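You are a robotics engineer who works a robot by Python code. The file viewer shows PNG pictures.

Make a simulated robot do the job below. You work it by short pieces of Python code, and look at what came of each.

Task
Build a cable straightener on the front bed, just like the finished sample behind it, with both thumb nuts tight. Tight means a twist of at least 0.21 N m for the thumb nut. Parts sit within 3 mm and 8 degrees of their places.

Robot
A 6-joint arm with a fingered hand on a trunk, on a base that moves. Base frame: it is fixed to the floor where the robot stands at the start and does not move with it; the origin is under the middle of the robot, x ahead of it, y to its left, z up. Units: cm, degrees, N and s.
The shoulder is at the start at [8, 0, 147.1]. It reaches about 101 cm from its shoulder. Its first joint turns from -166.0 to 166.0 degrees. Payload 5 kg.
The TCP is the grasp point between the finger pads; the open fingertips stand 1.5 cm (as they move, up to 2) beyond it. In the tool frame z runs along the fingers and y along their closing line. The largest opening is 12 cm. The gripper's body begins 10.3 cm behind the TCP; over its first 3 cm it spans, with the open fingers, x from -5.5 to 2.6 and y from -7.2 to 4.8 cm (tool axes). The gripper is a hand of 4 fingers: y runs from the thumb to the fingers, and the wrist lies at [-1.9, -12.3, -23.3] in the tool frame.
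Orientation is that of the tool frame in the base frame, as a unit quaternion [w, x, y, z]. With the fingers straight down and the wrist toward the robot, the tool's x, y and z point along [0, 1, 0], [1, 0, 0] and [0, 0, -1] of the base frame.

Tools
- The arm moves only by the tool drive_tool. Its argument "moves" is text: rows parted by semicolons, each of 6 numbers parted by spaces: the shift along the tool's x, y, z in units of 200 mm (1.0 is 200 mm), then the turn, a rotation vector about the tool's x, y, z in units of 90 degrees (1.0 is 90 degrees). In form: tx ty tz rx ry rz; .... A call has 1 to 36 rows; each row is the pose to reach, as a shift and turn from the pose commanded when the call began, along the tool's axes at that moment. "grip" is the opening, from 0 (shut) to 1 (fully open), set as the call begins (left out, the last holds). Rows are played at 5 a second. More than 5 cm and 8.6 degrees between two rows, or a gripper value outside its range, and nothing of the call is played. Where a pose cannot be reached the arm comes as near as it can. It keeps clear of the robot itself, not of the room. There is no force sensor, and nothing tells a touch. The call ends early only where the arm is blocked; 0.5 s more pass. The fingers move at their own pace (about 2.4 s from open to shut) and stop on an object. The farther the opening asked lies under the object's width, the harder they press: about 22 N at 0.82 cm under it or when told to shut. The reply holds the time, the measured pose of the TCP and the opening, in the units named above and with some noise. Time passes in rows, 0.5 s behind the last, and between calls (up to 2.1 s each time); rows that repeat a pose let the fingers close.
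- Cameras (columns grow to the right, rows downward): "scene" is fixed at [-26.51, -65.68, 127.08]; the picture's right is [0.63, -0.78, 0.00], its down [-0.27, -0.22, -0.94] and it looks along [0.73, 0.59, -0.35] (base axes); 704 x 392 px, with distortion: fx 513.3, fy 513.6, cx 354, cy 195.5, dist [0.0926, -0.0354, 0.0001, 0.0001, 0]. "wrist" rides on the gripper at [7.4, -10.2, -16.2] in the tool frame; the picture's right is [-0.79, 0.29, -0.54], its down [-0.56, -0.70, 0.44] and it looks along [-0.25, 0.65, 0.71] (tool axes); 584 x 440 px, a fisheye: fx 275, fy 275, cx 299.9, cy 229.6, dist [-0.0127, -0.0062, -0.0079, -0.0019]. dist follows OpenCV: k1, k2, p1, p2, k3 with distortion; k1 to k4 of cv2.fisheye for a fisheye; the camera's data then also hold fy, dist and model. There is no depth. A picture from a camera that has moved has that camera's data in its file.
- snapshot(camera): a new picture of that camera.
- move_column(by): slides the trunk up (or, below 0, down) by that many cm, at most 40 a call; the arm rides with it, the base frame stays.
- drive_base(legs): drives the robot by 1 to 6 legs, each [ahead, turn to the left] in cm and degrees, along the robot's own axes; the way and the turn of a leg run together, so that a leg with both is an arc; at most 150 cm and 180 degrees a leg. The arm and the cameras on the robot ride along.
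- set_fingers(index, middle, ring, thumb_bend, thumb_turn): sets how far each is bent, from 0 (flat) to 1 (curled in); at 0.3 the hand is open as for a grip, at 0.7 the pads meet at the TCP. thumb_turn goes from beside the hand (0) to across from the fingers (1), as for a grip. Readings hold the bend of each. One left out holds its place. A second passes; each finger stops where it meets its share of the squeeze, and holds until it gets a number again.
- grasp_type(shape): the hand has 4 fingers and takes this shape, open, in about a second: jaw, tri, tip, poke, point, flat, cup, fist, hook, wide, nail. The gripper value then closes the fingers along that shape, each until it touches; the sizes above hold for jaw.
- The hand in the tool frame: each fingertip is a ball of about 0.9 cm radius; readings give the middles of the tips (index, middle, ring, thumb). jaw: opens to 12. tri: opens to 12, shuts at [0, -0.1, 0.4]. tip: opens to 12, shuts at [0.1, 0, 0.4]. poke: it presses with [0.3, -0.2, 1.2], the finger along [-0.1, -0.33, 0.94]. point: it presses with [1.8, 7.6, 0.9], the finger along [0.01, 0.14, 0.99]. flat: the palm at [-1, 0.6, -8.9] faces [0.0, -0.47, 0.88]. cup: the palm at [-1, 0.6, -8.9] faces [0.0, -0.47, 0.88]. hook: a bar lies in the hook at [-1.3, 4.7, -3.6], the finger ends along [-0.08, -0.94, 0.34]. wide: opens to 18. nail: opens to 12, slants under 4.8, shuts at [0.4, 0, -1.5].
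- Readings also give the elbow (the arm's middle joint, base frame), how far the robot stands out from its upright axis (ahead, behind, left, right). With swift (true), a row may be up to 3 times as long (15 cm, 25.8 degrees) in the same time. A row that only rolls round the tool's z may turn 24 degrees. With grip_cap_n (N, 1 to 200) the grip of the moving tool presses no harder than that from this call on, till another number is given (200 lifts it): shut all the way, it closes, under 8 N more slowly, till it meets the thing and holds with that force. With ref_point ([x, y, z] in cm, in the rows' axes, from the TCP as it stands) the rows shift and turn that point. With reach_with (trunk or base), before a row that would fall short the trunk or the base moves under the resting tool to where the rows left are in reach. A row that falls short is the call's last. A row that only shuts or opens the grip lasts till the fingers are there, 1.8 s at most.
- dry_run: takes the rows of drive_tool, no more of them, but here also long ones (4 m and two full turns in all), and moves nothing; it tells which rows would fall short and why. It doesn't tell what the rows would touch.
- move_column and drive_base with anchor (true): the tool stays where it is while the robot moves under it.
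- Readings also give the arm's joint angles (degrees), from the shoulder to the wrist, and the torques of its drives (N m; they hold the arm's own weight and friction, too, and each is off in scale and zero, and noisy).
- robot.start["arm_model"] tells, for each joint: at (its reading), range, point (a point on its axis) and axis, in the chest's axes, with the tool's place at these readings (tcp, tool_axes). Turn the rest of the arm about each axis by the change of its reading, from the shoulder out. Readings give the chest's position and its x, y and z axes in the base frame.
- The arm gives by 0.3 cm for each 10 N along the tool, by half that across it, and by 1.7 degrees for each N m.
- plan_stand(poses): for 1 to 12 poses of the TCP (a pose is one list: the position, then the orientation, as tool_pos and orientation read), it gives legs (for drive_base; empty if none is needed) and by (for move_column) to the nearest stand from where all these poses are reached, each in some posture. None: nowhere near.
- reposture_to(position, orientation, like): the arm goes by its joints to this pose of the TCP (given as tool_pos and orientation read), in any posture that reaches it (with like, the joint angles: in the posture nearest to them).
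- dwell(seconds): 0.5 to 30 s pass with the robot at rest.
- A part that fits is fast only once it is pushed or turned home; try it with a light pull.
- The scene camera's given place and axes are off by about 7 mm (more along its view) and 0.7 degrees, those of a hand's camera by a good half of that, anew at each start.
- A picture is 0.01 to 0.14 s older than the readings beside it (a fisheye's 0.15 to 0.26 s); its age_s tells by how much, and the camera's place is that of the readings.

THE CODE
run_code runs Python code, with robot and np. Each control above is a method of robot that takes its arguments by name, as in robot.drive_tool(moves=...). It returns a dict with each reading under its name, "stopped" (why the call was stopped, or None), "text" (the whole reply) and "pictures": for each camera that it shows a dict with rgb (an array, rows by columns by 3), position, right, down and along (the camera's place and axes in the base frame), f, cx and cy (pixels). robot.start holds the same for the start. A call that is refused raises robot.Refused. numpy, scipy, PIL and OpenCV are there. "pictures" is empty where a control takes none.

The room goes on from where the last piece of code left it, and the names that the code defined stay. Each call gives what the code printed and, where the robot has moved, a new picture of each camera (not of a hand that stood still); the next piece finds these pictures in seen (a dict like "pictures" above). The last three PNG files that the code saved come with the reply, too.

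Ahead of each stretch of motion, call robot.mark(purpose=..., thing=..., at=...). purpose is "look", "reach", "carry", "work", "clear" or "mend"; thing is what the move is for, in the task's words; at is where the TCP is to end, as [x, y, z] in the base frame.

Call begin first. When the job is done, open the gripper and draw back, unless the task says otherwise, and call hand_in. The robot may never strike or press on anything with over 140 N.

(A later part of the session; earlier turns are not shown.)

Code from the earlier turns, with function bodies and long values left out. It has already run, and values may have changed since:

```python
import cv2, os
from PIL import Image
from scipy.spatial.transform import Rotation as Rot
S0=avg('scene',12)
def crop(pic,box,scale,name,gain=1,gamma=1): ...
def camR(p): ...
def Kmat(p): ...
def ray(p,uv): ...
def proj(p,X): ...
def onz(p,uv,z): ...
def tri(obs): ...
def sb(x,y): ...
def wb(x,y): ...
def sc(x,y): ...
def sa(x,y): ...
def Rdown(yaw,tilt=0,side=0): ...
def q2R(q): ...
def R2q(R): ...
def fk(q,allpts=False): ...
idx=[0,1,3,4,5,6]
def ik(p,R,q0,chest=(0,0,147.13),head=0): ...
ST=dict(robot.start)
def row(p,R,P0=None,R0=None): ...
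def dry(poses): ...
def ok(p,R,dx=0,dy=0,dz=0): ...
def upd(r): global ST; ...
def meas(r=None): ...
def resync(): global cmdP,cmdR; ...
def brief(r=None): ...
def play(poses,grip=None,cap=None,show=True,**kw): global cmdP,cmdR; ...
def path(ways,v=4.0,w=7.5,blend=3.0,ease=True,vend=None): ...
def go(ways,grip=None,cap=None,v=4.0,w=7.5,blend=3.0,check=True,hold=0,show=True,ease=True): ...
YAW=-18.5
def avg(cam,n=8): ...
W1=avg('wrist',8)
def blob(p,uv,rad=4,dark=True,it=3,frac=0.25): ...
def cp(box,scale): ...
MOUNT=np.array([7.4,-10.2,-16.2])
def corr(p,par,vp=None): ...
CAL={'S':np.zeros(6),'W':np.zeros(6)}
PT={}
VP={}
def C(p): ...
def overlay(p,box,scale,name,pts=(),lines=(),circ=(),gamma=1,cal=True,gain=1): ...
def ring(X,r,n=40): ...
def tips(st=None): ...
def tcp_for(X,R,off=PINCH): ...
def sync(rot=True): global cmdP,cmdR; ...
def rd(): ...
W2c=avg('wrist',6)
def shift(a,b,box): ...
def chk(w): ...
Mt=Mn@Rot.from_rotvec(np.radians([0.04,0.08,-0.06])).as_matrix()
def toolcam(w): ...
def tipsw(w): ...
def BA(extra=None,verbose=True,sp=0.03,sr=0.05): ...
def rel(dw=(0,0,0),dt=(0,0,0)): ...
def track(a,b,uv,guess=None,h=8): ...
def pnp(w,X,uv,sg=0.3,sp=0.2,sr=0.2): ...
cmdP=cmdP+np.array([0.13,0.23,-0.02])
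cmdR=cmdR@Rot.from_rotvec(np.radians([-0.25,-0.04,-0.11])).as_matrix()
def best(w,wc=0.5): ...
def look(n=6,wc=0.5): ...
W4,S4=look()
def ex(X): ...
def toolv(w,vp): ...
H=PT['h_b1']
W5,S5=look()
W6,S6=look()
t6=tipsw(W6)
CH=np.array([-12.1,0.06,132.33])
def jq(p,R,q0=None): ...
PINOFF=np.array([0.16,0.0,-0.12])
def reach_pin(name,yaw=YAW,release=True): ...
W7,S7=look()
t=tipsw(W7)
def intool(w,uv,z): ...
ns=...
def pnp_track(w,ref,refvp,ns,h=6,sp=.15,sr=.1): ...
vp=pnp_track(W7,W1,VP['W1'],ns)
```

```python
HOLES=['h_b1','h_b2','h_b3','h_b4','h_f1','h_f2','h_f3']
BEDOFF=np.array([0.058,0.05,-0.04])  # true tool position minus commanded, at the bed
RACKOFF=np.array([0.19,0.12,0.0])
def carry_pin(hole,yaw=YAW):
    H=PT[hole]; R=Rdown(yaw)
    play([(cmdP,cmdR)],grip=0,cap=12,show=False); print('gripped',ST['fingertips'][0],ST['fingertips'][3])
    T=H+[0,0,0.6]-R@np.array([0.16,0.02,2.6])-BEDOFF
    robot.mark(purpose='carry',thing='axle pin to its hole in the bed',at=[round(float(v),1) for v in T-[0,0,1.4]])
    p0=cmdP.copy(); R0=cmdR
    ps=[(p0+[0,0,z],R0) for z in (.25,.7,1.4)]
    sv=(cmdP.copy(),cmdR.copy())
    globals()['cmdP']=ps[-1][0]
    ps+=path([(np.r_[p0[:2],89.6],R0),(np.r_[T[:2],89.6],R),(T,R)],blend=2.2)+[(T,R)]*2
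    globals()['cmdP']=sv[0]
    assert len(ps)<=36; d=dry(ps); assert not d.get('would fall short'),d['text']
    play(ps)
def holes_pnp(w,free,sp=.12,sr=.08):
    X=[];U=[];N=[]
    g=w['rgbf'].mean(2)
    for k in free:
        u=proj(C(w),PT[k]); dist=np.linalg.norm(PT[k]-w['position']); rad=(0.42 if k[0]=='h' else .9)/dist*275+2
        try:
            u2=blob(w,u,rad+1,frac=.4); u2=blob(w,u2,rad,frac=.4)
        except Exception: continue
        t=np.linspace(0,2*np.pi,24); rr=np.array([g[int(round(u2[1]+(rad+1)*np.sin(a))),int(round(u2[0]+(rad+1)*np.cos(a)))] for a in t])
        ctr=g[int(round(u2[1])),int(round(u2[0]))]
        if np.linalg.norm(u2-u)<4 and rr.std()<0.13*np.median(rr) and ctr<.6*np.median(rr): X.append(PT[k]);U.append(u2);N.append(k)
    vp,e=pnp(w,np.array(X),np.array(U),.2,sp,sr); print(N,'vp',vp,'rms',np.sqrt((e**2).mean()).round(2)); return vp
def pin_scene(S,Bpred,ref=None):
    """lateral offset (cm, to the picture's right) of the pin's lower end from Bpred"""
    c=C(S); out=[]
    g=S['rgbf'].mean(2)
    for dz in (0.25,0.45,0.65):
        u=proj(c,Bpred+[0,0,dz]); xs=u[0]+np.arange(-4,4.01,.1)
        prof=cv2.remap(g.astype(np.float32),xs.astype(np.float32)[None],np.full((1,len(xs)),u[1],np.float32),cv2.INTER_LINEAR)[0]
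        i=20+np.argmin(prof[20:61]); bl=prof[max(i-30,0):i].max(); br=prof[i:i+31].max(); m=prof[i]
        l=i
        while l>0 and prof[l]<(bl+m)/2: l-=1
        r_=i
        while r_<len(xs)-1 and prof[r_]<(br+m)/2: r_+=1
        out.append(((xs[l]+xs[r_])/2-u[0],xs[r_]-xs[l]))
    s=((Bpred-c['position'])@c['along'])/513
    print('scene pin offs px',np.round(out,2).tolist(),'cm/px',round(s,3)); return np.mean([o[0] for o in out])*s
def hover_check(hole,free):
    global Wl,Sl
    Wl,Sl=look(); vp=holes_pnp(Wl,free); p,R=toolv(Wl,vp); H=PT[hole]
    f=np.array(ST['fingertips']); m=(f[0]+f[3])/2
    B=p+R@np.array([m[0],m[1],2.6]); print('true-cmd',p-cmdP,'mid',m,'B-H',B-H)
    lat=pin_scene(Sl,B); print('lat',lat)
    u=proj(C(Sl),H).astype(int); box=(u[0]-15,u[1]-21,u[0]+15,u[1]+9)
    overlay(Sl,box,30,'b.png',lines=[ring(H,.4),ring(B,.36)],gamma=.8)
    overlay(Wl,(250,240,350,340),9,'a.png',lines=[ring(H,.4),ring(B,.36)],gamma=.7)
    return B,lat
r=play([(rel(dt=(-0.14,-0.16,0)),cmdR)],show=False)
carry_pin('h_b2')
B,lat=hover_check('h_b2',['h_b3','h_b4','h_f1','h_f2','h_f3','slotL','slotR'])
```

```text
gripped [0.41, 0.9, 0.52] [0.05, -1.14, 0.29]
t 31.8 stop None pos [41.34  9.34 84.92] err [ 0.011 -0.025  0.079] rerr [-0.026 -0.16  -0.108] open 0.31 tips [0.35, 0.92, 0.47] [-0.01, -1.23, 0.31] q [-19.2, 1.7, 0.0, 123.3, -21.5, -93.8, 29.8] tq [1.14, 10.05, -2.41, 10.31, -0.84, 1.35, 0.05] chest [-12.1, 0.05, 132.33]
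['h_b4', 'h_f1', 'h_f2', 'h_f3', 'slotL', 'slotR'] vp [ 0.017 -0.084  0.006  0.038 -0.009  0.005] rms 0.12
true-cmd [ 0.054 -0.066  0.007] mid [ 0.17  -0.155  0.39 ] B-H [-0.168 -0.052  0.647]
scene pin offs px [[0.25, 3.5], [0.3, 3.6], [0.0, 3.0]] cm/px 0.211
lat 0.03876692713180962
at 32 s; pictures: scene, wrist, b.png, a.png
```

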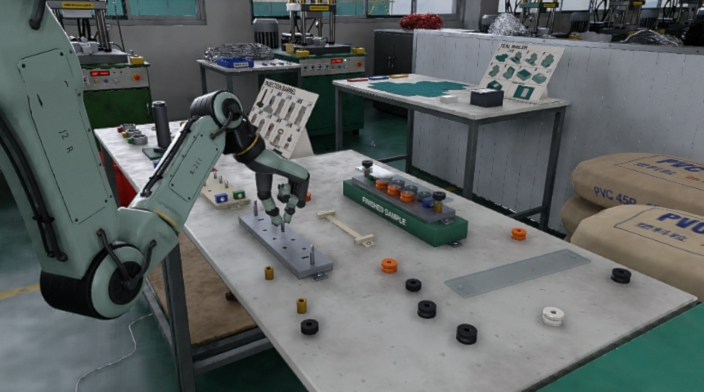

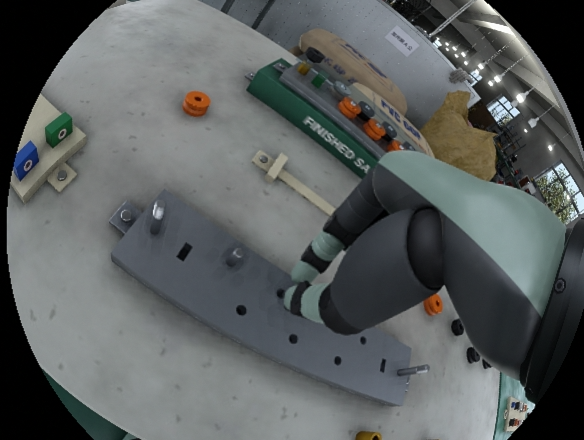

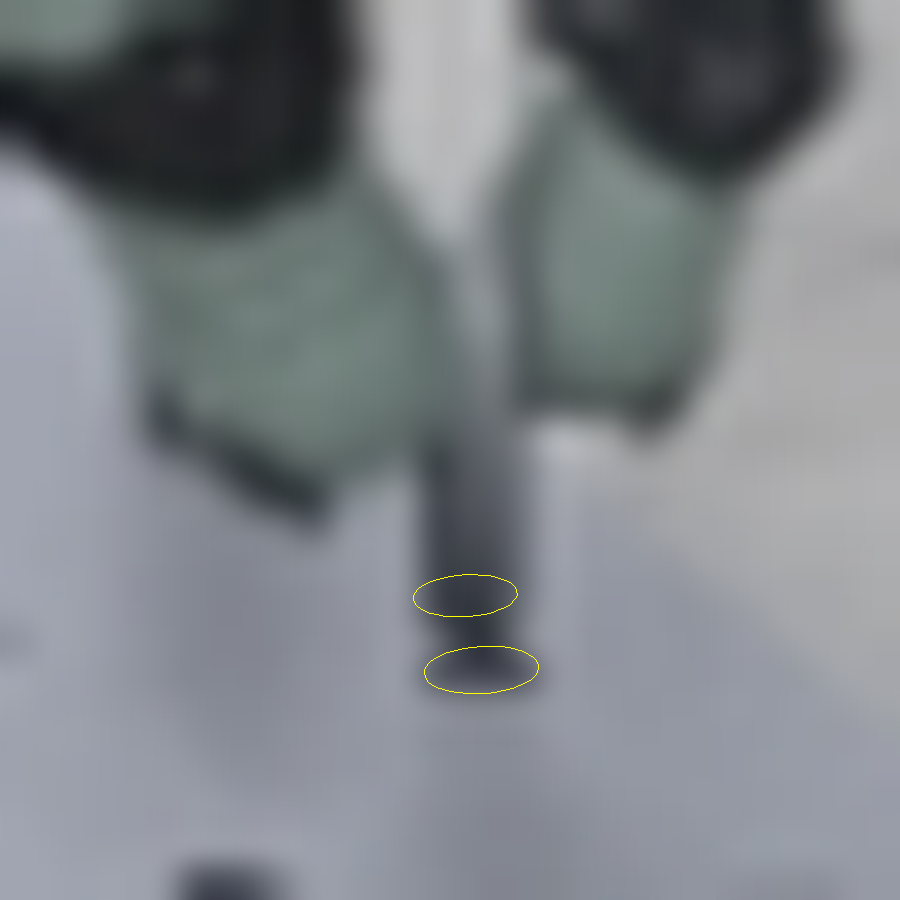

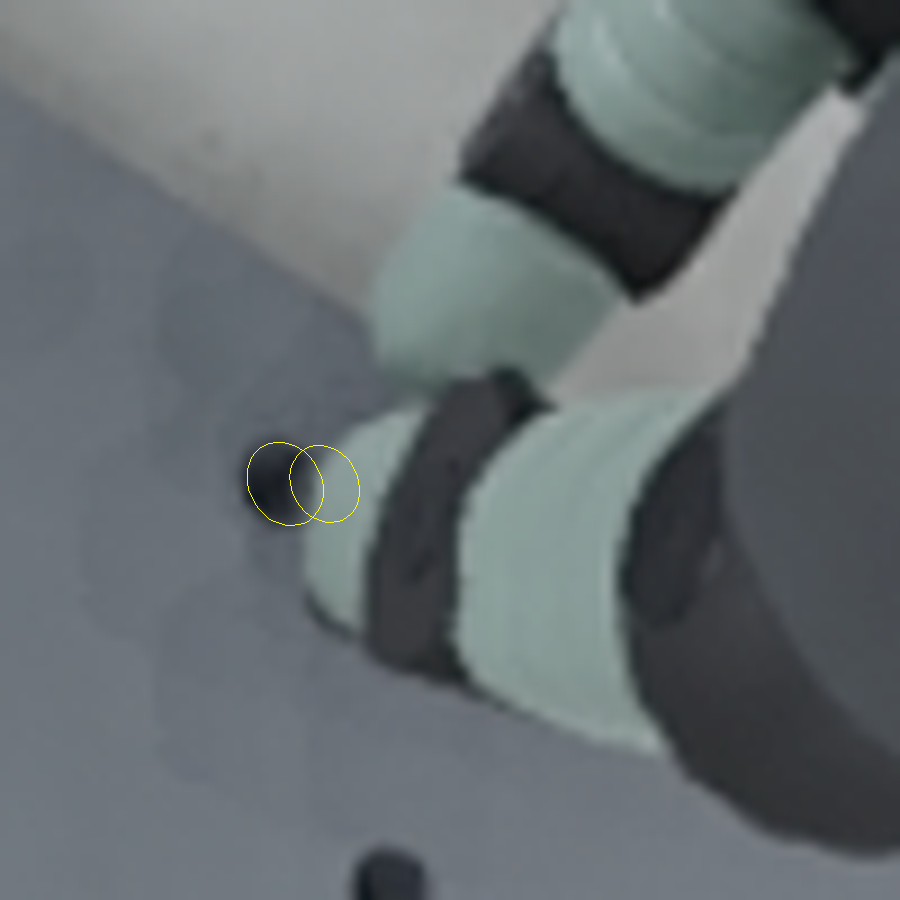

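```python
def insert_pin(hole,B,lat,k=0.9):
    global Wl,Sl
    H=PT[hole]; c=C(S0); v=(H-c['position'])*[1,1,0]; v/=np.linalg.norm(v); rt=np.array([v[1],-v[0],0])
    d=(H-(B+lat*rt))*[1,1,0]*k; print('shift',d)
    z0=cmdP[2]; p=cmdP+d
    ps=[(np.r_[p[:2],z],cmdR) for z in (z0-.12,z0-.35,84.25,84.0,83.75,83.5,83.33)]
    play(ps)
    Sl=avg('scene',4); u=proj(C(Sl),H).astype(int); box=(u[0]-15,u[1]-21,u[0]+15,u[1]+9)
    overlay(Sl,box,30,'b.png',lines=[ring(H,.4),ring(H+[0,0,1.92],.36)],gamma=.8)
insert_pin('h_b2',B,lat)
```

```text
shift [ 0.126  0.071 -0.   ]
t 33.7 stop None pos [41.54  9.51 83.34] err [0.086 0.075 0.01 ] rerr [-0.026 -0.16  -0.108] open 0.24 tips [0.31, 0.52, 0.37] [0.08, -0.82, 0.22] q [-19.3, 0.9, 0.0, 121.5, -21.5, -91.6, 30.8] tq [0.93, 10.13, -1.81, 10.39, -0.7, 1.3, -0.06] chest [-12.11, 0.04, 132.32]
at 34 s; pictures: scene, wrist, b.png
```

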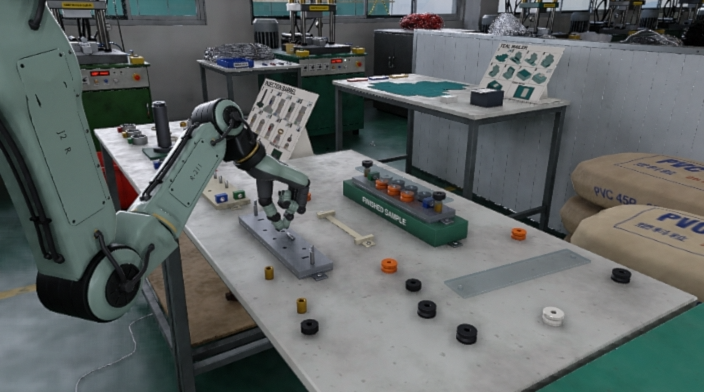

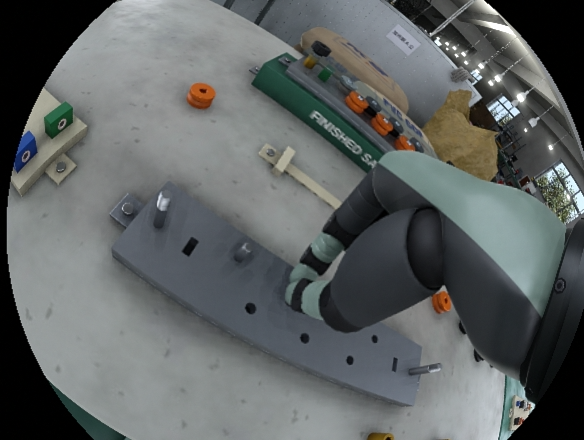

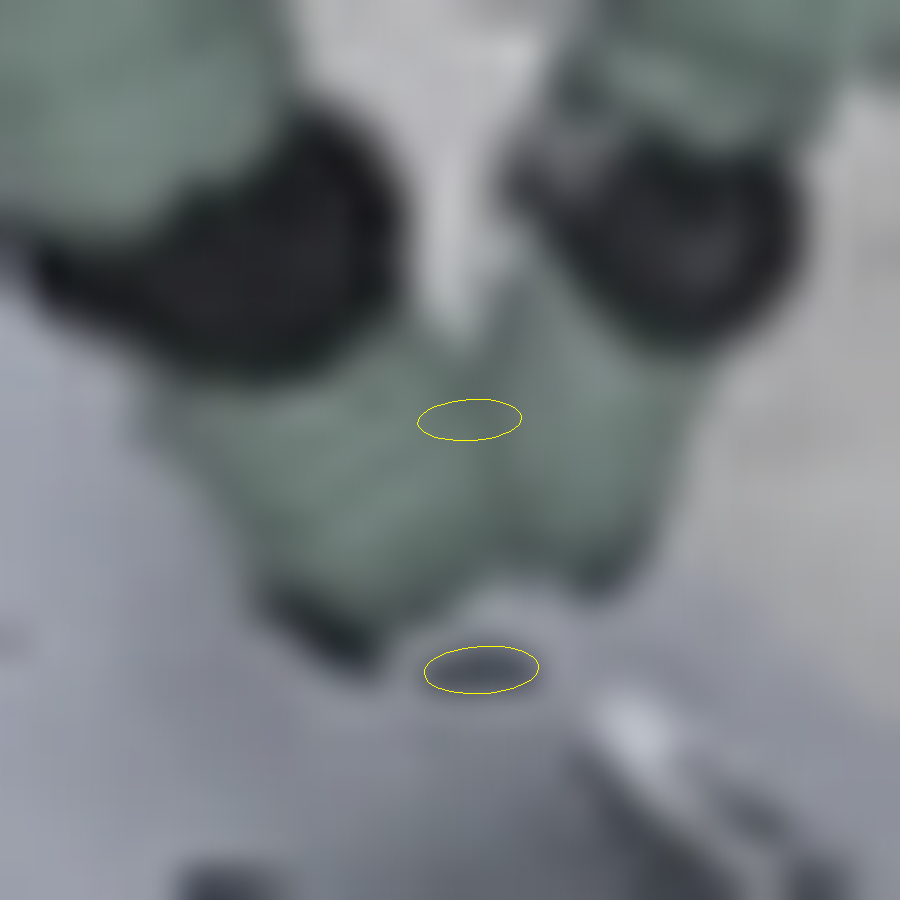

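```python
rd(); Wm,Sm=look(); brief()
crop(Sm,(250,200,340,280),12,'a.png',gamma=.8)
crop(Wm,(280,280,460,420),7,'b.png',gamma=.7)
```

```text
t 34.2 stop None pos [41.55  9.51 83.36] err [0.096 0.075 0.03 ] rerr [-0.026 -0.16  -0.108] open 0.0 tips [0.31, 0.56, 0.45] [-0.04, -0.99, 0.43] q [-19.2, 0.9, 0.0, 121.6, -21.5, -91.5, 30.8] tq [0.94, 10.89, -2.05, 10.19, -0.91, 1.15, 0.02] chest [-12.11, 0.04, 132.33]
at 34 s; pictures: scene, wrist, a.png, b.png
```

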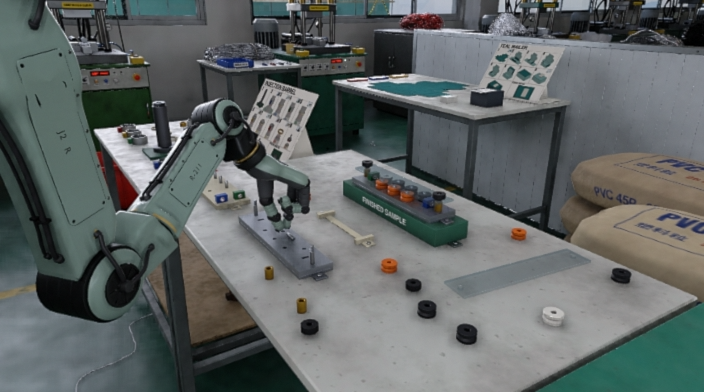

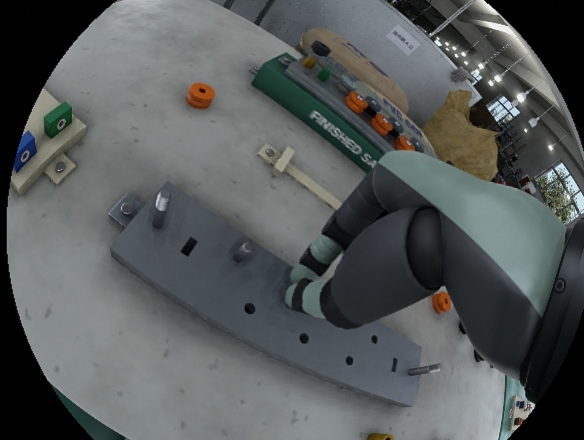

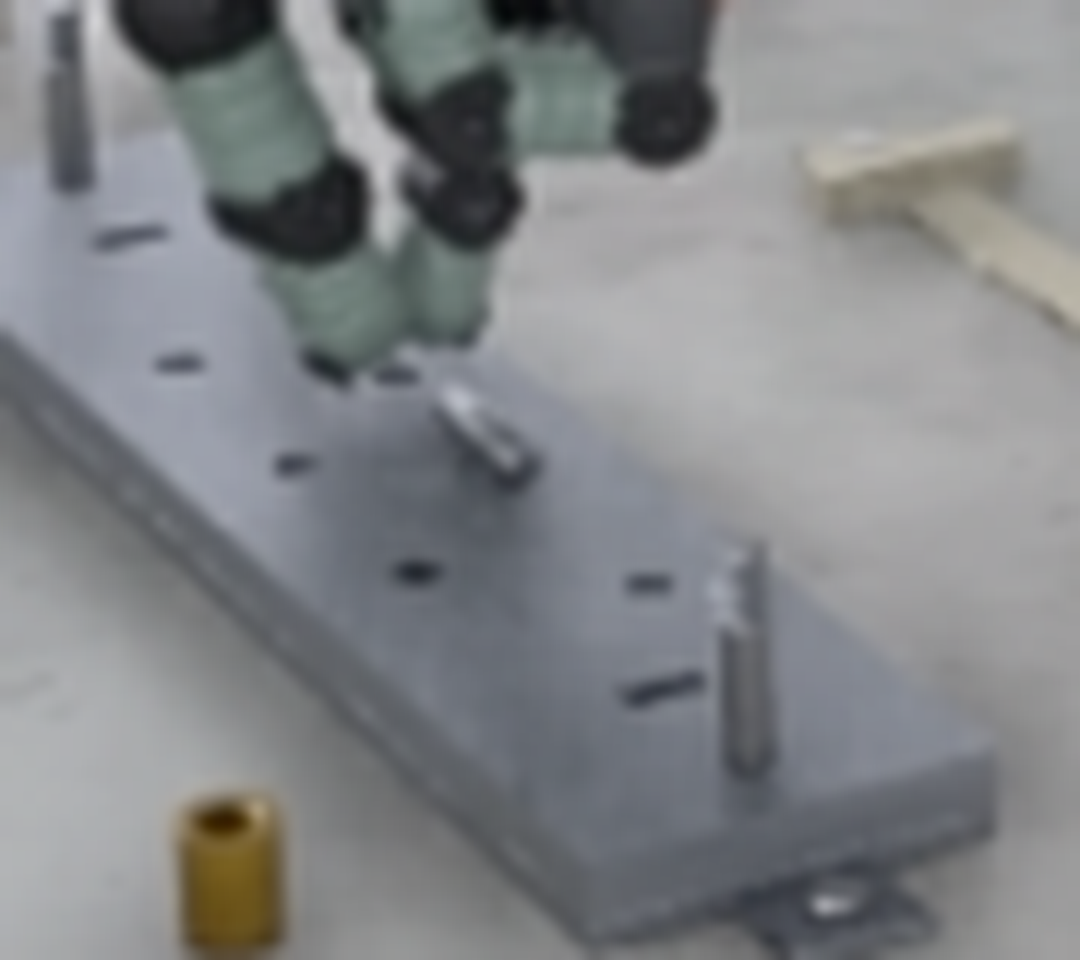

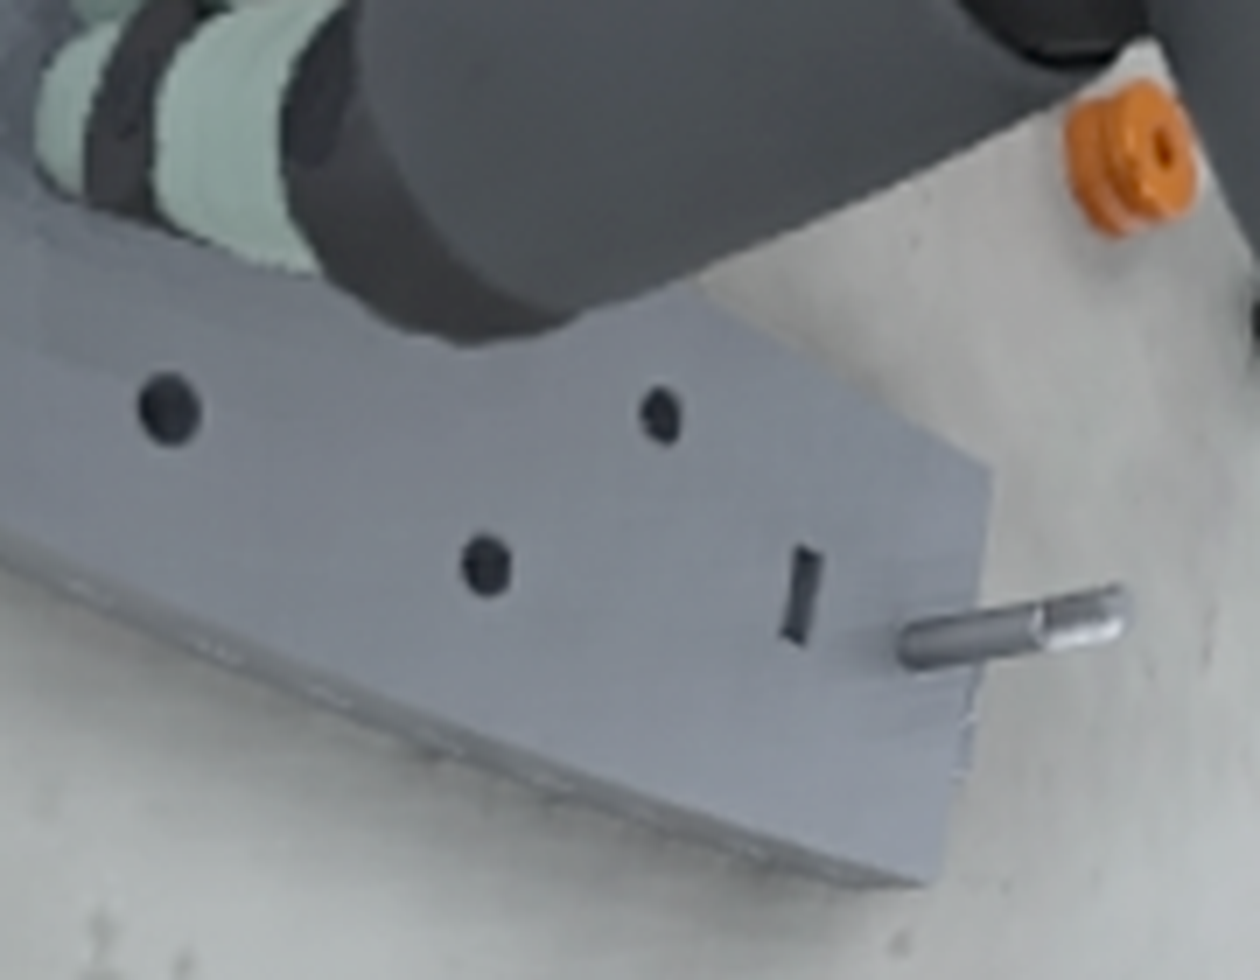

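```python
Sm=avg('scene',12)
overlay(Sm,(276,222,306,248),36,'a.png',lines=[ring(PT['h_b3'],.4),ring(PT['h_b2'],.4)],gamma=.8)
a_=cp((250,200),12)
for z in (81.7,81.96,82.3): print(z,onz(C(Sm),a_(452,400),z),onz(C(Sm),a_(520,470),z))
print(PT['h_b3'],PT['h_b2'])
g=Wl['rgbf']; e=dict(Wl,rgb=np.clip((g-20)*2.6,0,255).astype(np.uint8))
g=W4['rgbf']; e4=dict(W4,rgb=np.clip((g-20)*3.6,0,255).astype(np.uint8))
i1=crop(e,(268,272,308,312),16,'b.png'); i2=crop(e4,(268,272,308,312),16,'b.png')
im=Image.new('RGB',(1280,640)); im.paste(i2,(0,0)); im.paste(i1,(640,0)); im.save('b.png')
```

```text
81.7 [41.222  7.924 81.7  ] [39.974  4.988 81.7  ]
81.96 [40.835  7.51  81.96 ] [39.594  4.59  81.96 ]
82.3 [40.329  6.968 82.3  ] [39.097  4.07  82.3  ]
[39.933  4.977 81.601] [41.456  9.56  81.601]
at 34 s; pictures: a.png, b.png
```

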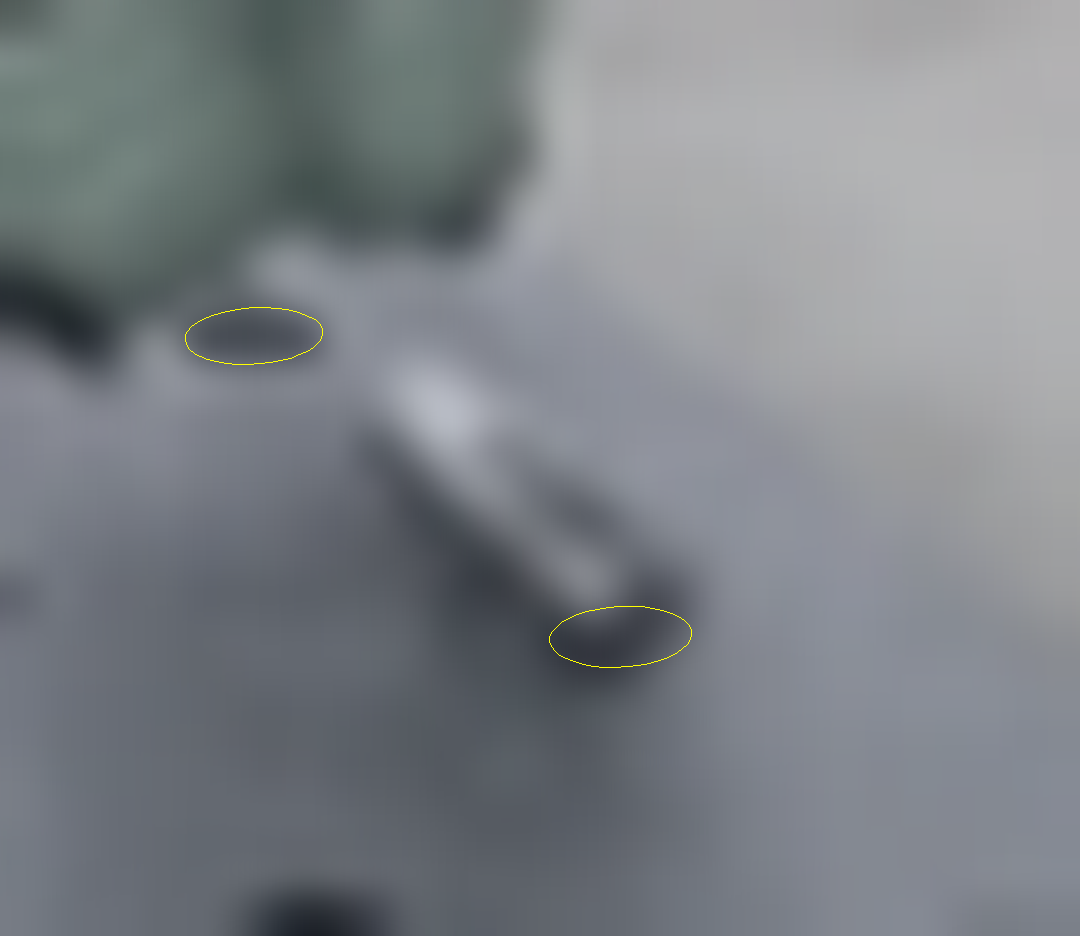

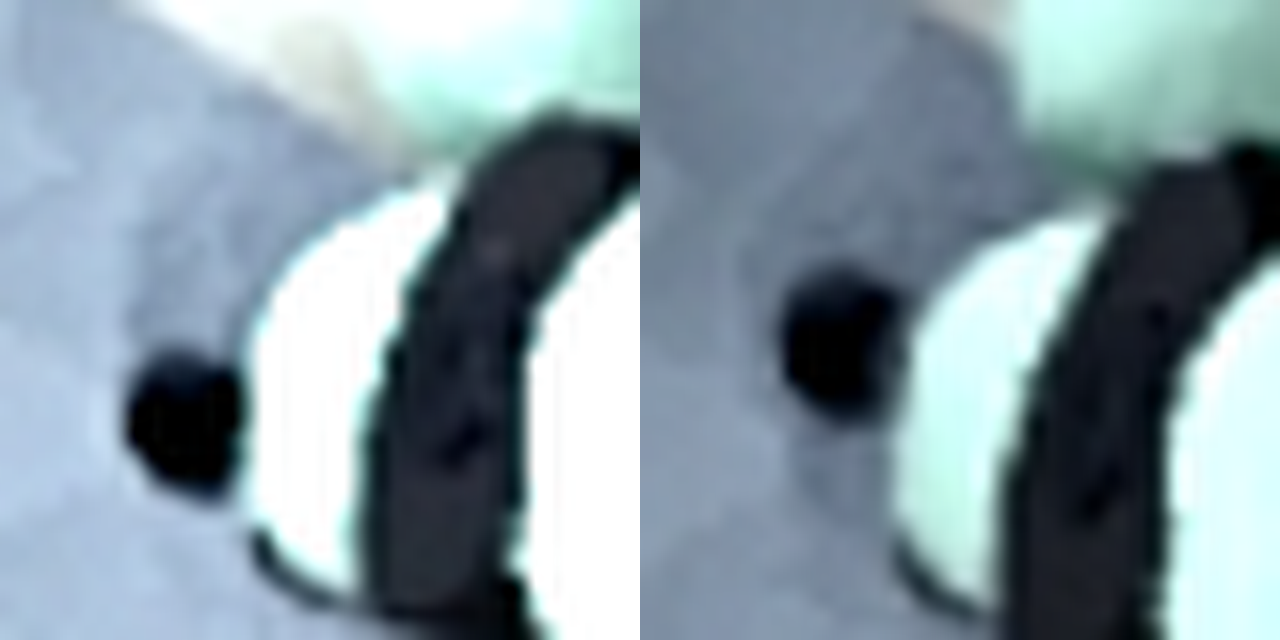

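```python
robot.mark(purpose='mend',thing='fallen axle pin',at=[40.2,6.1,82])
Rn=Rdown(-23)
r=go([(rel((0,0,2.0)),cmdR),((40.2,6.1,86.5),Rn)],v=2,blend=1.5)
r=upd(robot.grasp_type(shape='nail')); print(r['text'])
r=play([(cmdP,cmdR)],grip=0.145); print(r['fingertips'],r['bend'])
Wn,Sn=look(); t=tipsw(Wn)
overlay(Wn,(220,220,380,380),7,'a.png',pts=t[[0,3]],gamma=.7)
overlay(Sn,(255,175,335,255),13,'b.png',pts=t,gamma=.8)
```

```text
t 35.6 stop None pos [40.13  6.06 86.51] err [-0.07 -0.04  0.01] rerr [0.032 0.159 0.001] open 0.0 tips [0.43, 0.51, 0.5] [0.02, -0.75, 0.35] q [-15.7, 0.8, 0.0, 127.7, -22.1, -97.4, 29.5] tq [0.69, 10.38, -1.72, 9.74, -0.8, 1.34, 0.01] chest [-12.09, 0.04, 132.33]
time_s: 36.5
tool_pos: [40.15, 6.1, 86.51]
orientation: [-0.001, 0.834, 0.552, 0.001]
opening: 11.1
shape: nail
bend: [0.31, 0.96, 0.96, 0.34, 0.98]
fingertips: [[0.0, 6.57, 0.45], [-1.14, -0.5, -6.02], [-3.33, -0.8, -6.69], [0.06, -6.48, 0.32]]
joint angles: [-15.8, 0.9, 0.0, 127.6, -22.2, -97.4, 29.5]
joint torques: [1.07, 10.19, -1.88, 9.7, -0.77, 1.28, 0.0]
elbow: [0.26, 1.46, 91.88]
trunk travel left (down, up): [-60.0, 24.0]
robot x, y, heading: [-12.21, 0.18, -0.2]
stands out: [59.8, 29.6, 33.8, 33.8]
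chest position: [-12.1, 0.05, 132.33]
chest axes: [[1.0, -0.0035, 0.0], [0.0035, 1.0, 0.0], [0.0, 0.0, 1.0]]
t 39.5 stop None pos [40.15  6.09 86.51] err [-0.05 -0.01  0.01] rerr [0.032 0.159 0.001] open 1.8 tips [0.46, 1.64, -1.55] [0.31, -1.88, -1.57] q [-15.8, 0.9, 0.0, 127.6, -22.2, -97.4, 29.5] tq [0.78, 9.85, -1.98, 10.03, -0.78, 1.23, -0.03] chest [-12.1, 0.05, 132.33]
[[0.46, 1.64, -1.55], [-1.26, -0.35, -5.72], [-3.33, -0.8, -6.69], [0.31, -1.88, -1.57]] [0.73, 0.94, 0.96, 0.48, 1.0]
at 39 s; pictures: scene, wrist, a.png, b.png
```

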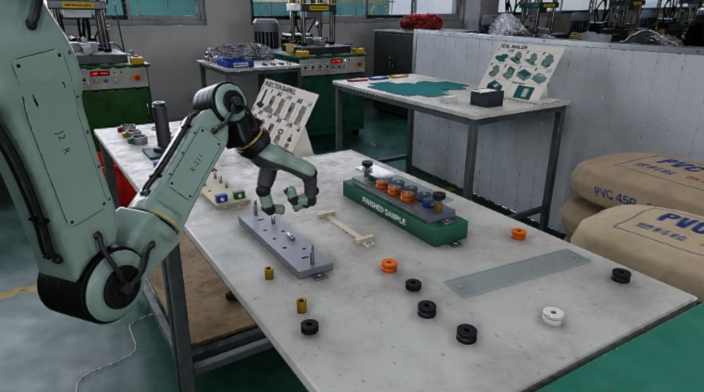

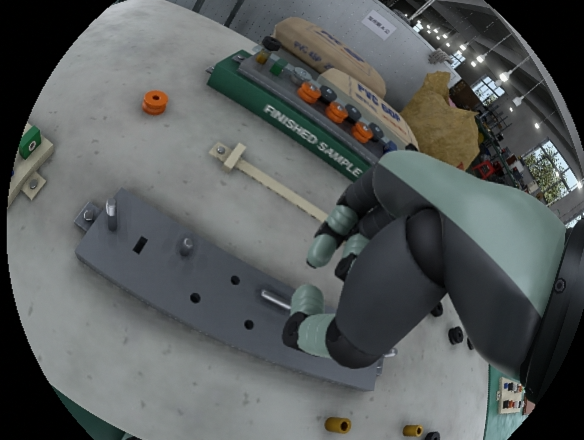

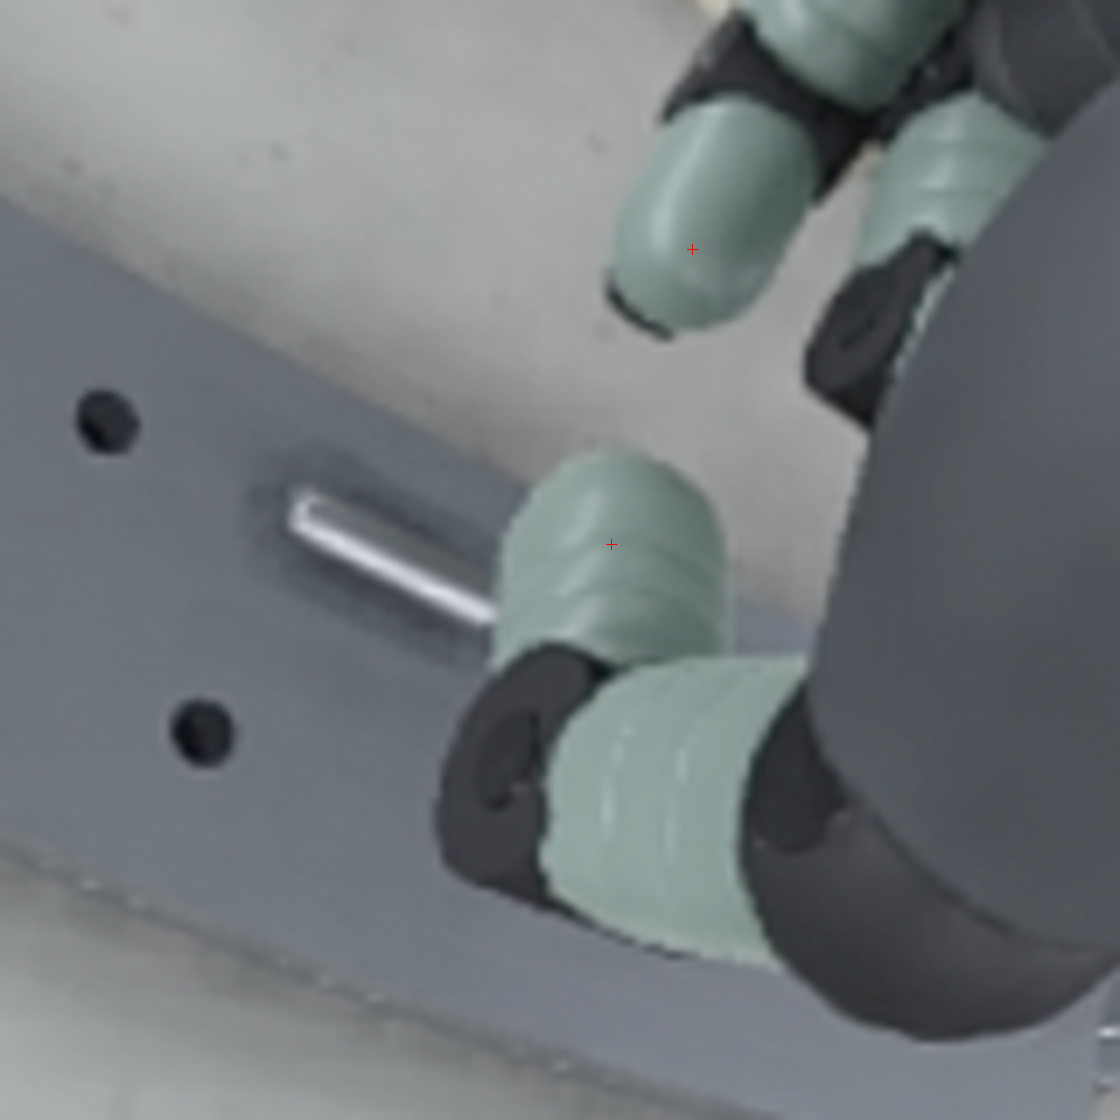

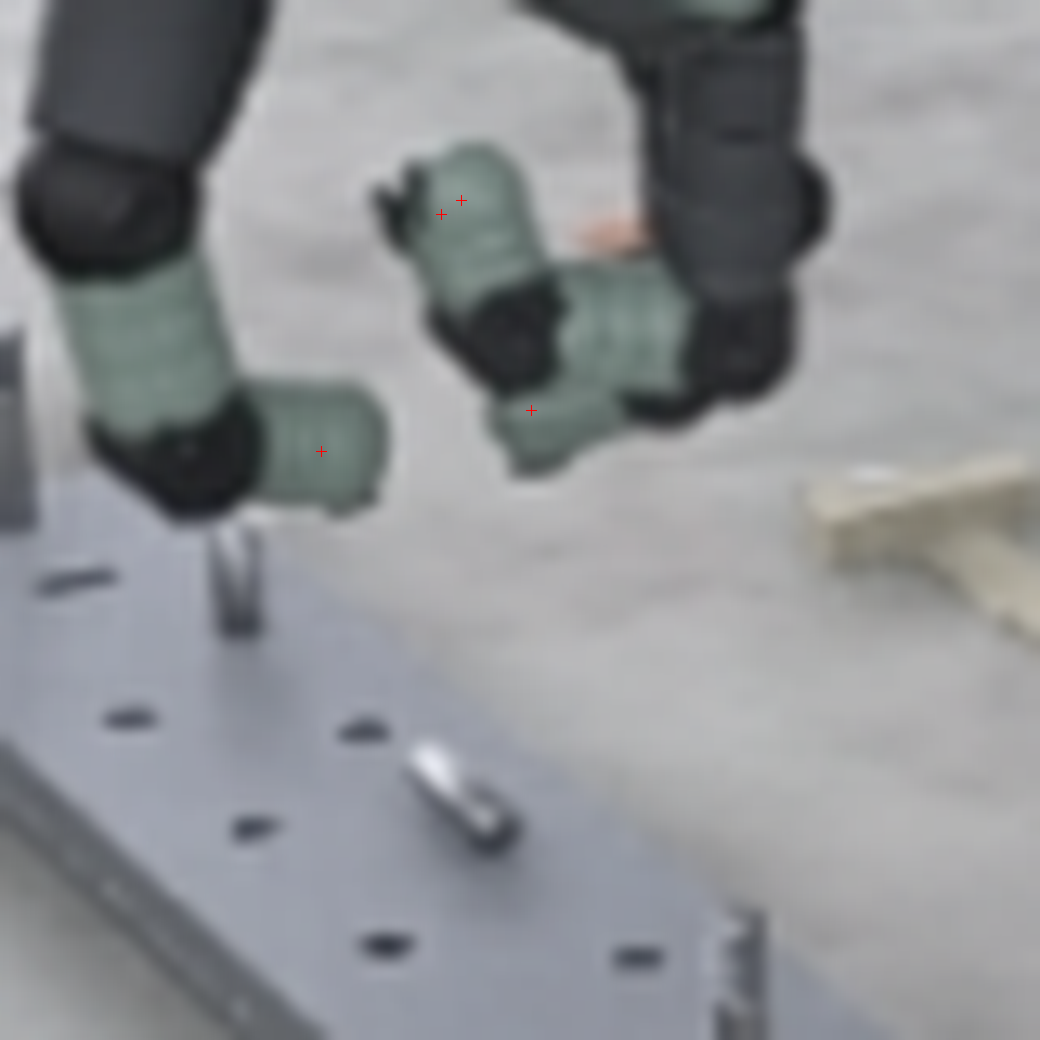

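```python
vp=holes_pnp(Wn,['h_b2','h_f1','h_f2','slotL']); cn=corr(Wn,CAL['W'],vp); print(toolv(Wn,vp)[0]-cmdP)
def cyl(A,B,r,cam):
    A=np.array(A,float);B=np.array(B,float);a=(B-A)/np.linalg.norm(B-A)
    v=(A+B)/2-cam['position']; n=np.cross(a,v); n/=np.linalg.norm(n); m=np.cross(a,n)
    t=np.linspace(0,2*np.pi,32)[:,None]; c=r*(np.cos(t)*n+np.sin(t)*m)
    return [A+c,B+c,np.array([A+r*n,B+r*n]),np.array([A-r*n,B-r*n])]
a_=cp((220,220),7)
A=onz(cn,a_(312,515),81.96); B2=onz(cn,a_(490,604),81.96); ax=(B2-A)/np.linalg.norm(B2-A); Bq=A+2.75*ax; print(A,Bq,ax)
Wn2=dict(Wn); 
overlay(cn,(250,275,310,325),18,'a.png',lines=cyl(A,Bq,.36,cn),gamma=.7,cal=False)
overlay(Sn,(276,222,306,248),36,'b.png',lines=cyl(A,Bq,.36,C(Sn)),gamma=.8)
```

```text
['h_b2', 'h_f1', 'h_f2', 'slotL'] vp [ 0.006 -0.175  0.167 -0.031 -0.006  0.012] rms 0.14
[ 0.017 -0.186  0.171]
[40.622  6.963 81.96 ] [39.739  4.358 81.96 ] [-0.321 -0.947  0.   ]
at 39 s; pictures: a.png, b.png
```

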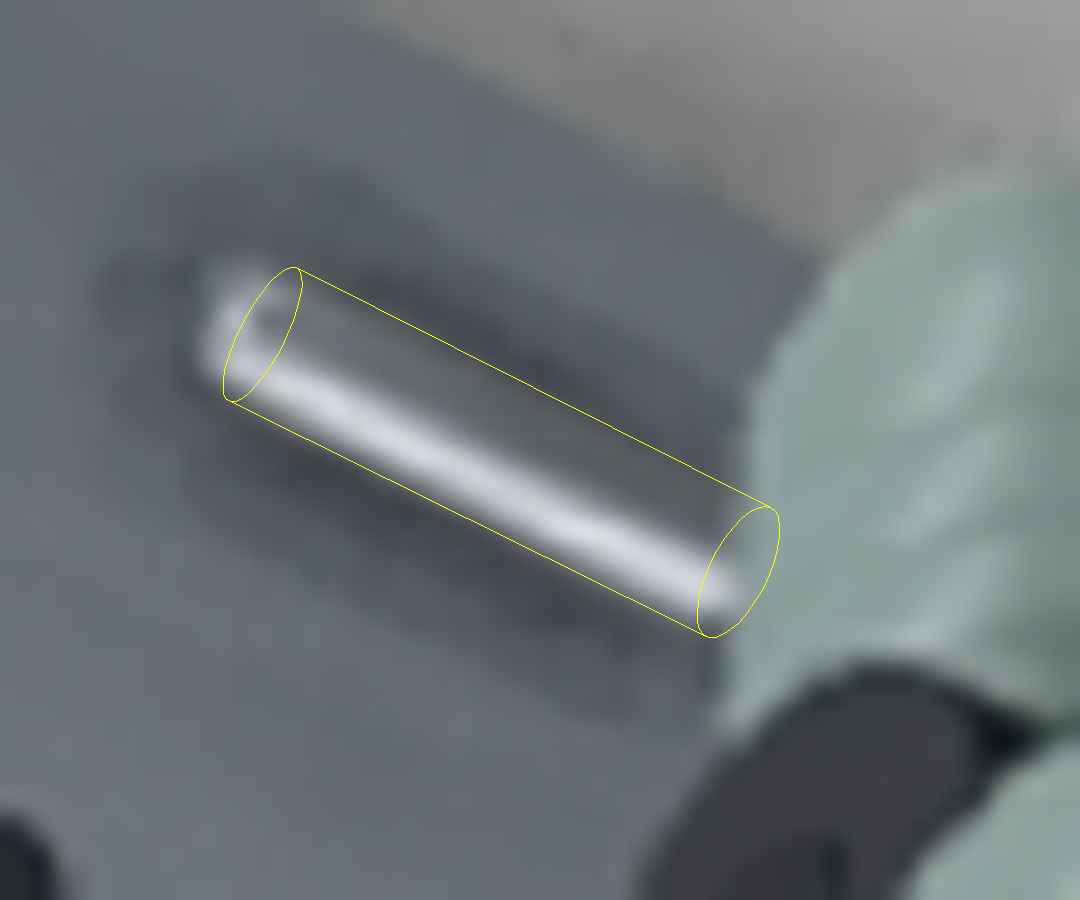

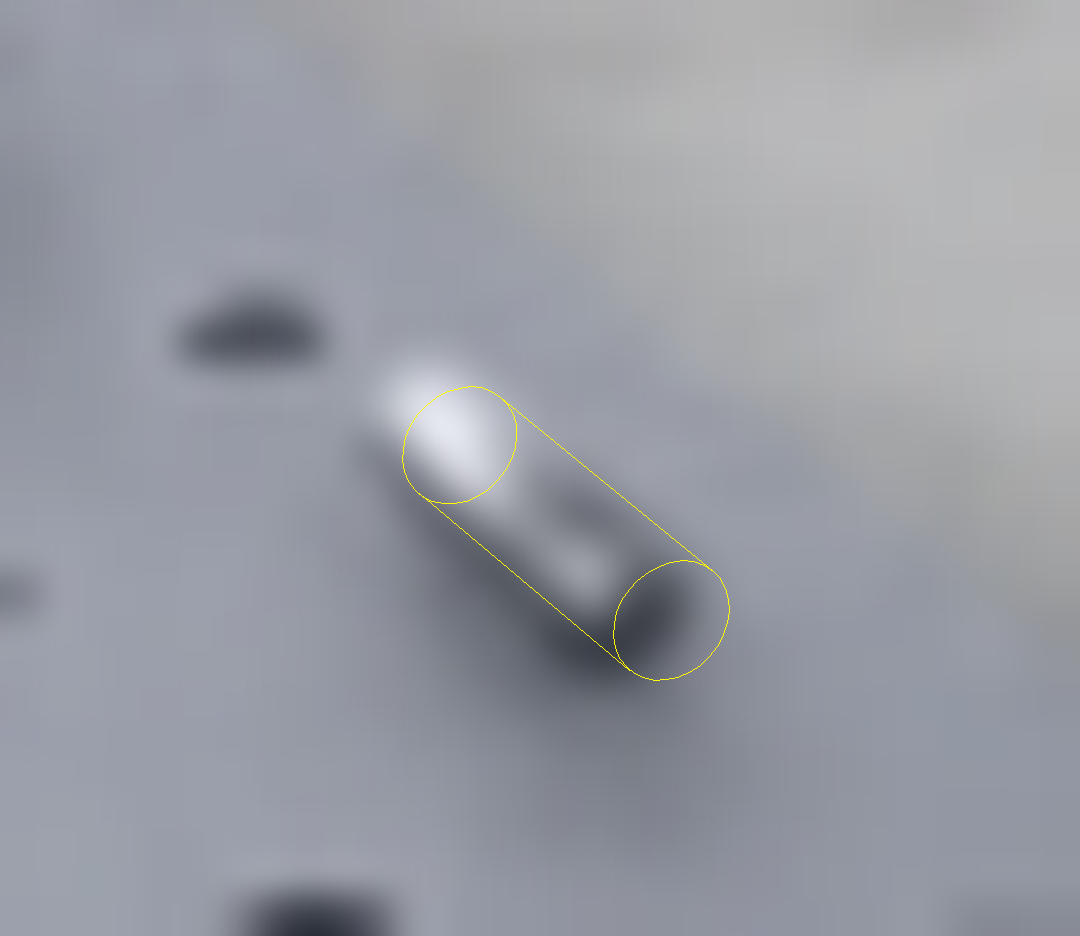

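```python
def hole_obs(w,free):
    out={}; g=w['rgbf'].mean(2)
    for k in free:
        u=proj(C(w),PT[k]); dist=np.linalg.norm(PT[k]-w['position']); rad=(0.42 if k[0]=='h' else .9)/dist*275+2
        try:
            u2=blob(w,u,rad+2,frac=.4); u2=blob(w,u2,rad,frac=.4)
            t=np.linspace(0,2*np.pi,24); rr=np.array([g[int(round(u2[1]+(rad+1)*np.sin(a))),int(round(u2[0]+(rad+1)*np.cos(a)))] for a in t])
        except Exception: continue
        ctr=g[int(round(u2[1])),int(round(u2[0]))]
        if np.linalg.norm(u2-u)<6 and rr.std()<0.13*np.median(rr) and ctr<.65*np.median(rr): out[k]=u2
    return out
ALL=HOLES+['slotL','slotR']
def cmp(w,free):
    o=hole_obs(w,free); X=np.array([PT[k] for k in o]); U=np.array(list(o.values()))
    vp,e=pnp(w,X,U,.2,.15,.08); p,R=toolv(w,vp); pc,Rc=w['cmd']; st=w['st']
    Rch=np.array(st['chest axes']).T; a,b=fk(st['joint angles']); pf=Rch@a+st['chest position']
    pr,Rr=toolcam(dict(w,**w['raw']))
    print('cmd',pc,'pnp',p-pc,'read',np.array(st['tool_pos'])-pc,'cam',pr-pc,'fk',pf-pc,'rot',np.degrees(Rot.from_matrix(Rc.T@Rr).as_rotvec()).round(2),len(o),'rms',np.sqrt((e**2).mean()).round(2))
    return o
W_h2=Wl
for w,fr in ((W4,ALL),(W5,ALL[1:]),(W6,ALL[1:]),(W_h2,ALL[2:]),(Wm,ALL[3:]),(Wn,ALL[1:2]+ALL[3:])):
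    o=cmp(w,fr); print('    ',{k:(u-proj(C(w),PT[k])).round(1).tolist() for k,u in o.items()})
```

```text
cmd [43.098 14.064 85.4  ] pnp [ 0.069  0.045 -0.036] read [ 0.072  0.066 -0.04 ] cam [ 0.061  0.158 -0.122] fk [ 0.021  0.105 -0.069] rot [-0.26 -0.01 -0.09] 7 rms 0.04
     {'h_b3': [0.0, 0.3], 'h_b4': [0.0, 0.3], 'h_f1': [-0.0, 0.4], 'h_f2': [0.0, 0.3], 'h_f3': [0.0, 0.2], 'slotL': [-0.1, 0.5], 'slotR': [0.0, 0.3]}
cmd [42.885 13.972 83.8  ] pnp [ 0.097 -0.039  0.021] read [-0.005 -0.002 -0.16 ] cam [ 0.205  0.107 -0.014] fk [0.108 0.008 0.033] rot [-0.22  0.02 -0.14] 7 rms 0.21
     {'h_b3': [-0.9, 0.8], 'h_b4': [-0.7, 0.5], 'h_f1': [-1.1, 0.8], 'h_f2': [-1.0, 0.7], 'h_f3': [-0.9, 0.6], 'slotL': [-1.3, 1.1], 'slotR': [-0.6, -0.3]}
cmd [42.885 13.972 83.3  ] pnp [0.126 0.063 0.196] read [0.265 0.058 0.17 ] cam [0.049 0.114 0.089] fk [0.045 0.036 0.141] rot [-0.34  0.09 -0.06] 7 rms 0.11
     {'h_b3': [-0.7, 0.6], 'h_b4': [-0.6, 0.5], 'h_f1': [-0.6, 0.6], 'h_f2': [-0.7, 0.4], 'h_f3': [-0.7, 0.1], 'slotL': [-0.5, 1.2], 'slotR': [-0.6, 0.0]}
cmd [41.329  9.365 84.841] pnp [ 0.054 -0.067  0.007] read [ 0.011 -0.025  0.079] cam [ 0.174  0.082 -0.109] fk [ 0.07   0.017 -0.046] rot [ 0.06 -0.03 -0.1 ] 6 rms 0.12
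     {'h_b4': [-0.4, 0.2], 'h_f1': [-1.2, 0.1], 'h_f2': [-0.9, 0.1], 'h_f3': [-0.6, 0.2], 'slotL': [-0.7, -0.0], 'slotR': [-0.2, 0.2]}
cmd [41.454  9.435 83.33 ] pnp [ 0.075 -0.04   0.115] read [0.096 0.075 0.03 ] cam [0.225 0.026 0.026] fk [ 0.043 -0.042  0.073] rot [-0.1   0.01 -0.1 ] 6 rms 0.16
     {'h_b4': [-1.1, 0.2], 'h_f1': [-1.7, 0.3], 'h_f2': [-1.6, 0.1], 'h_f3': [-1.3, 0.2], 'slotL': [-1.1, 0.5], 'slotR': [-0.9, -0.2]}
cmd [40.2  6.1 86.5] pnp [ 0.016 -0.186  0.175] read [-0.05 -0.01  0.01] cam [ 0.133 -0.001 -0.035] fk [ 0.059 -0.085  0.031] rot [0.05 0.2  0.01] 4 rms 0.14
     {'h_b2': [-2.9, 0.2], 'h_f1': [-2.9, 0.3], 'h_f2': [-2.8, 0.3], 'slotL': [-2.0, 0.3]}
at 39 s; pictures: none, as the robot has not moved
```

```python
def fkw(st=None):
    st=st or ST; Rch=np.array(st['chest axes']).T; a,b=fk(st['joint angles']); return Rch@a+np.array(st['chest position']),Rch@b
def best(w,wc=0.15):
    pc,Rc=toolcam(w); pm,Rm=meas(w['st']); pf,Rf=fkw(w['st'])
    p=wc*cmdP+(1-wc)*(0.55*pf+0.27*pm+0.18*pc)
    R=Rot.from_matrix(np.array([Rf,Rm,Rc])).mean([.3,.3,.4]).as_matrix()
    w['raw']={k:w[k] for k in('position','right','down','along')}; w['cmd']=(cmdP.copy(),cmdR.copy())
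    w['position']=p+R@MOUNT; w['right'],w['down'],w['along']=Mt@R.T
    return w
def look(n=6,wc=0.15):
    return best(avg('wrist',n),wc),avg('scene',n)
def brief(r=None):
    r=r or ST
    p,R=meas(r); f=lambda a:np.round(a,2).tolist()
    print('t',r['time_s'],'stop',r['stopped'],'cmd',f(cmdP),'err',f(p-cmdP),'fk',f(fkw(r)[0]-cmdP),'rerr',f(np.degrees(Rot.from_matrix(cmdR.T@R).as_rotvec())),'open',r['opening'],'tips',r['fingertips'][0],r['fingertips'][3],'q',r['joint angles'],'tq',r['joint torques'])
Rn=Rdown(-18.7)
ctr=A+1.25*ax
T=ctr-Rn@np.array([0.385,-0.12,0])-np.array([0.03,-0.1,0]); 
r=go([(np.r_[T[:2],83.5],Rn),(np.r_[T[:2],81.4],Rn)],v=1.2,blend=1,hold=2)
Wn,Sn=look(); t=tipsw(Wn)
overlay(Wn,(250,220,370,360),8,'a.png',pts=t[[0,3]],lines=cyl(A,Bq,.36,C(Wn)),gamma=.7)
overlay(Sn,(255,195,325,255),15,'b.png',pts=t,gamma=.8)
```

```text
t 41.4 stop None cmd [40.18, 5.48, 81.4] err [-0.04, 0.04, -0.01] fk [0.03, -0.01, 0.12] rerr [0.23, -0.12, 0.1] open 1.68 tips [0.46, 1.79, -1.37] [0.28, -1.9, -1.56] q [-13.6, -3.3, 0.0, 122.8, -18.8, -87.3, 27.7] tq [1.32, 7.86, -1.78, 10.68, -0.78, 1.32, 0.04]
at 41 s; pictures: scene, wrist, a.png, b.png
```

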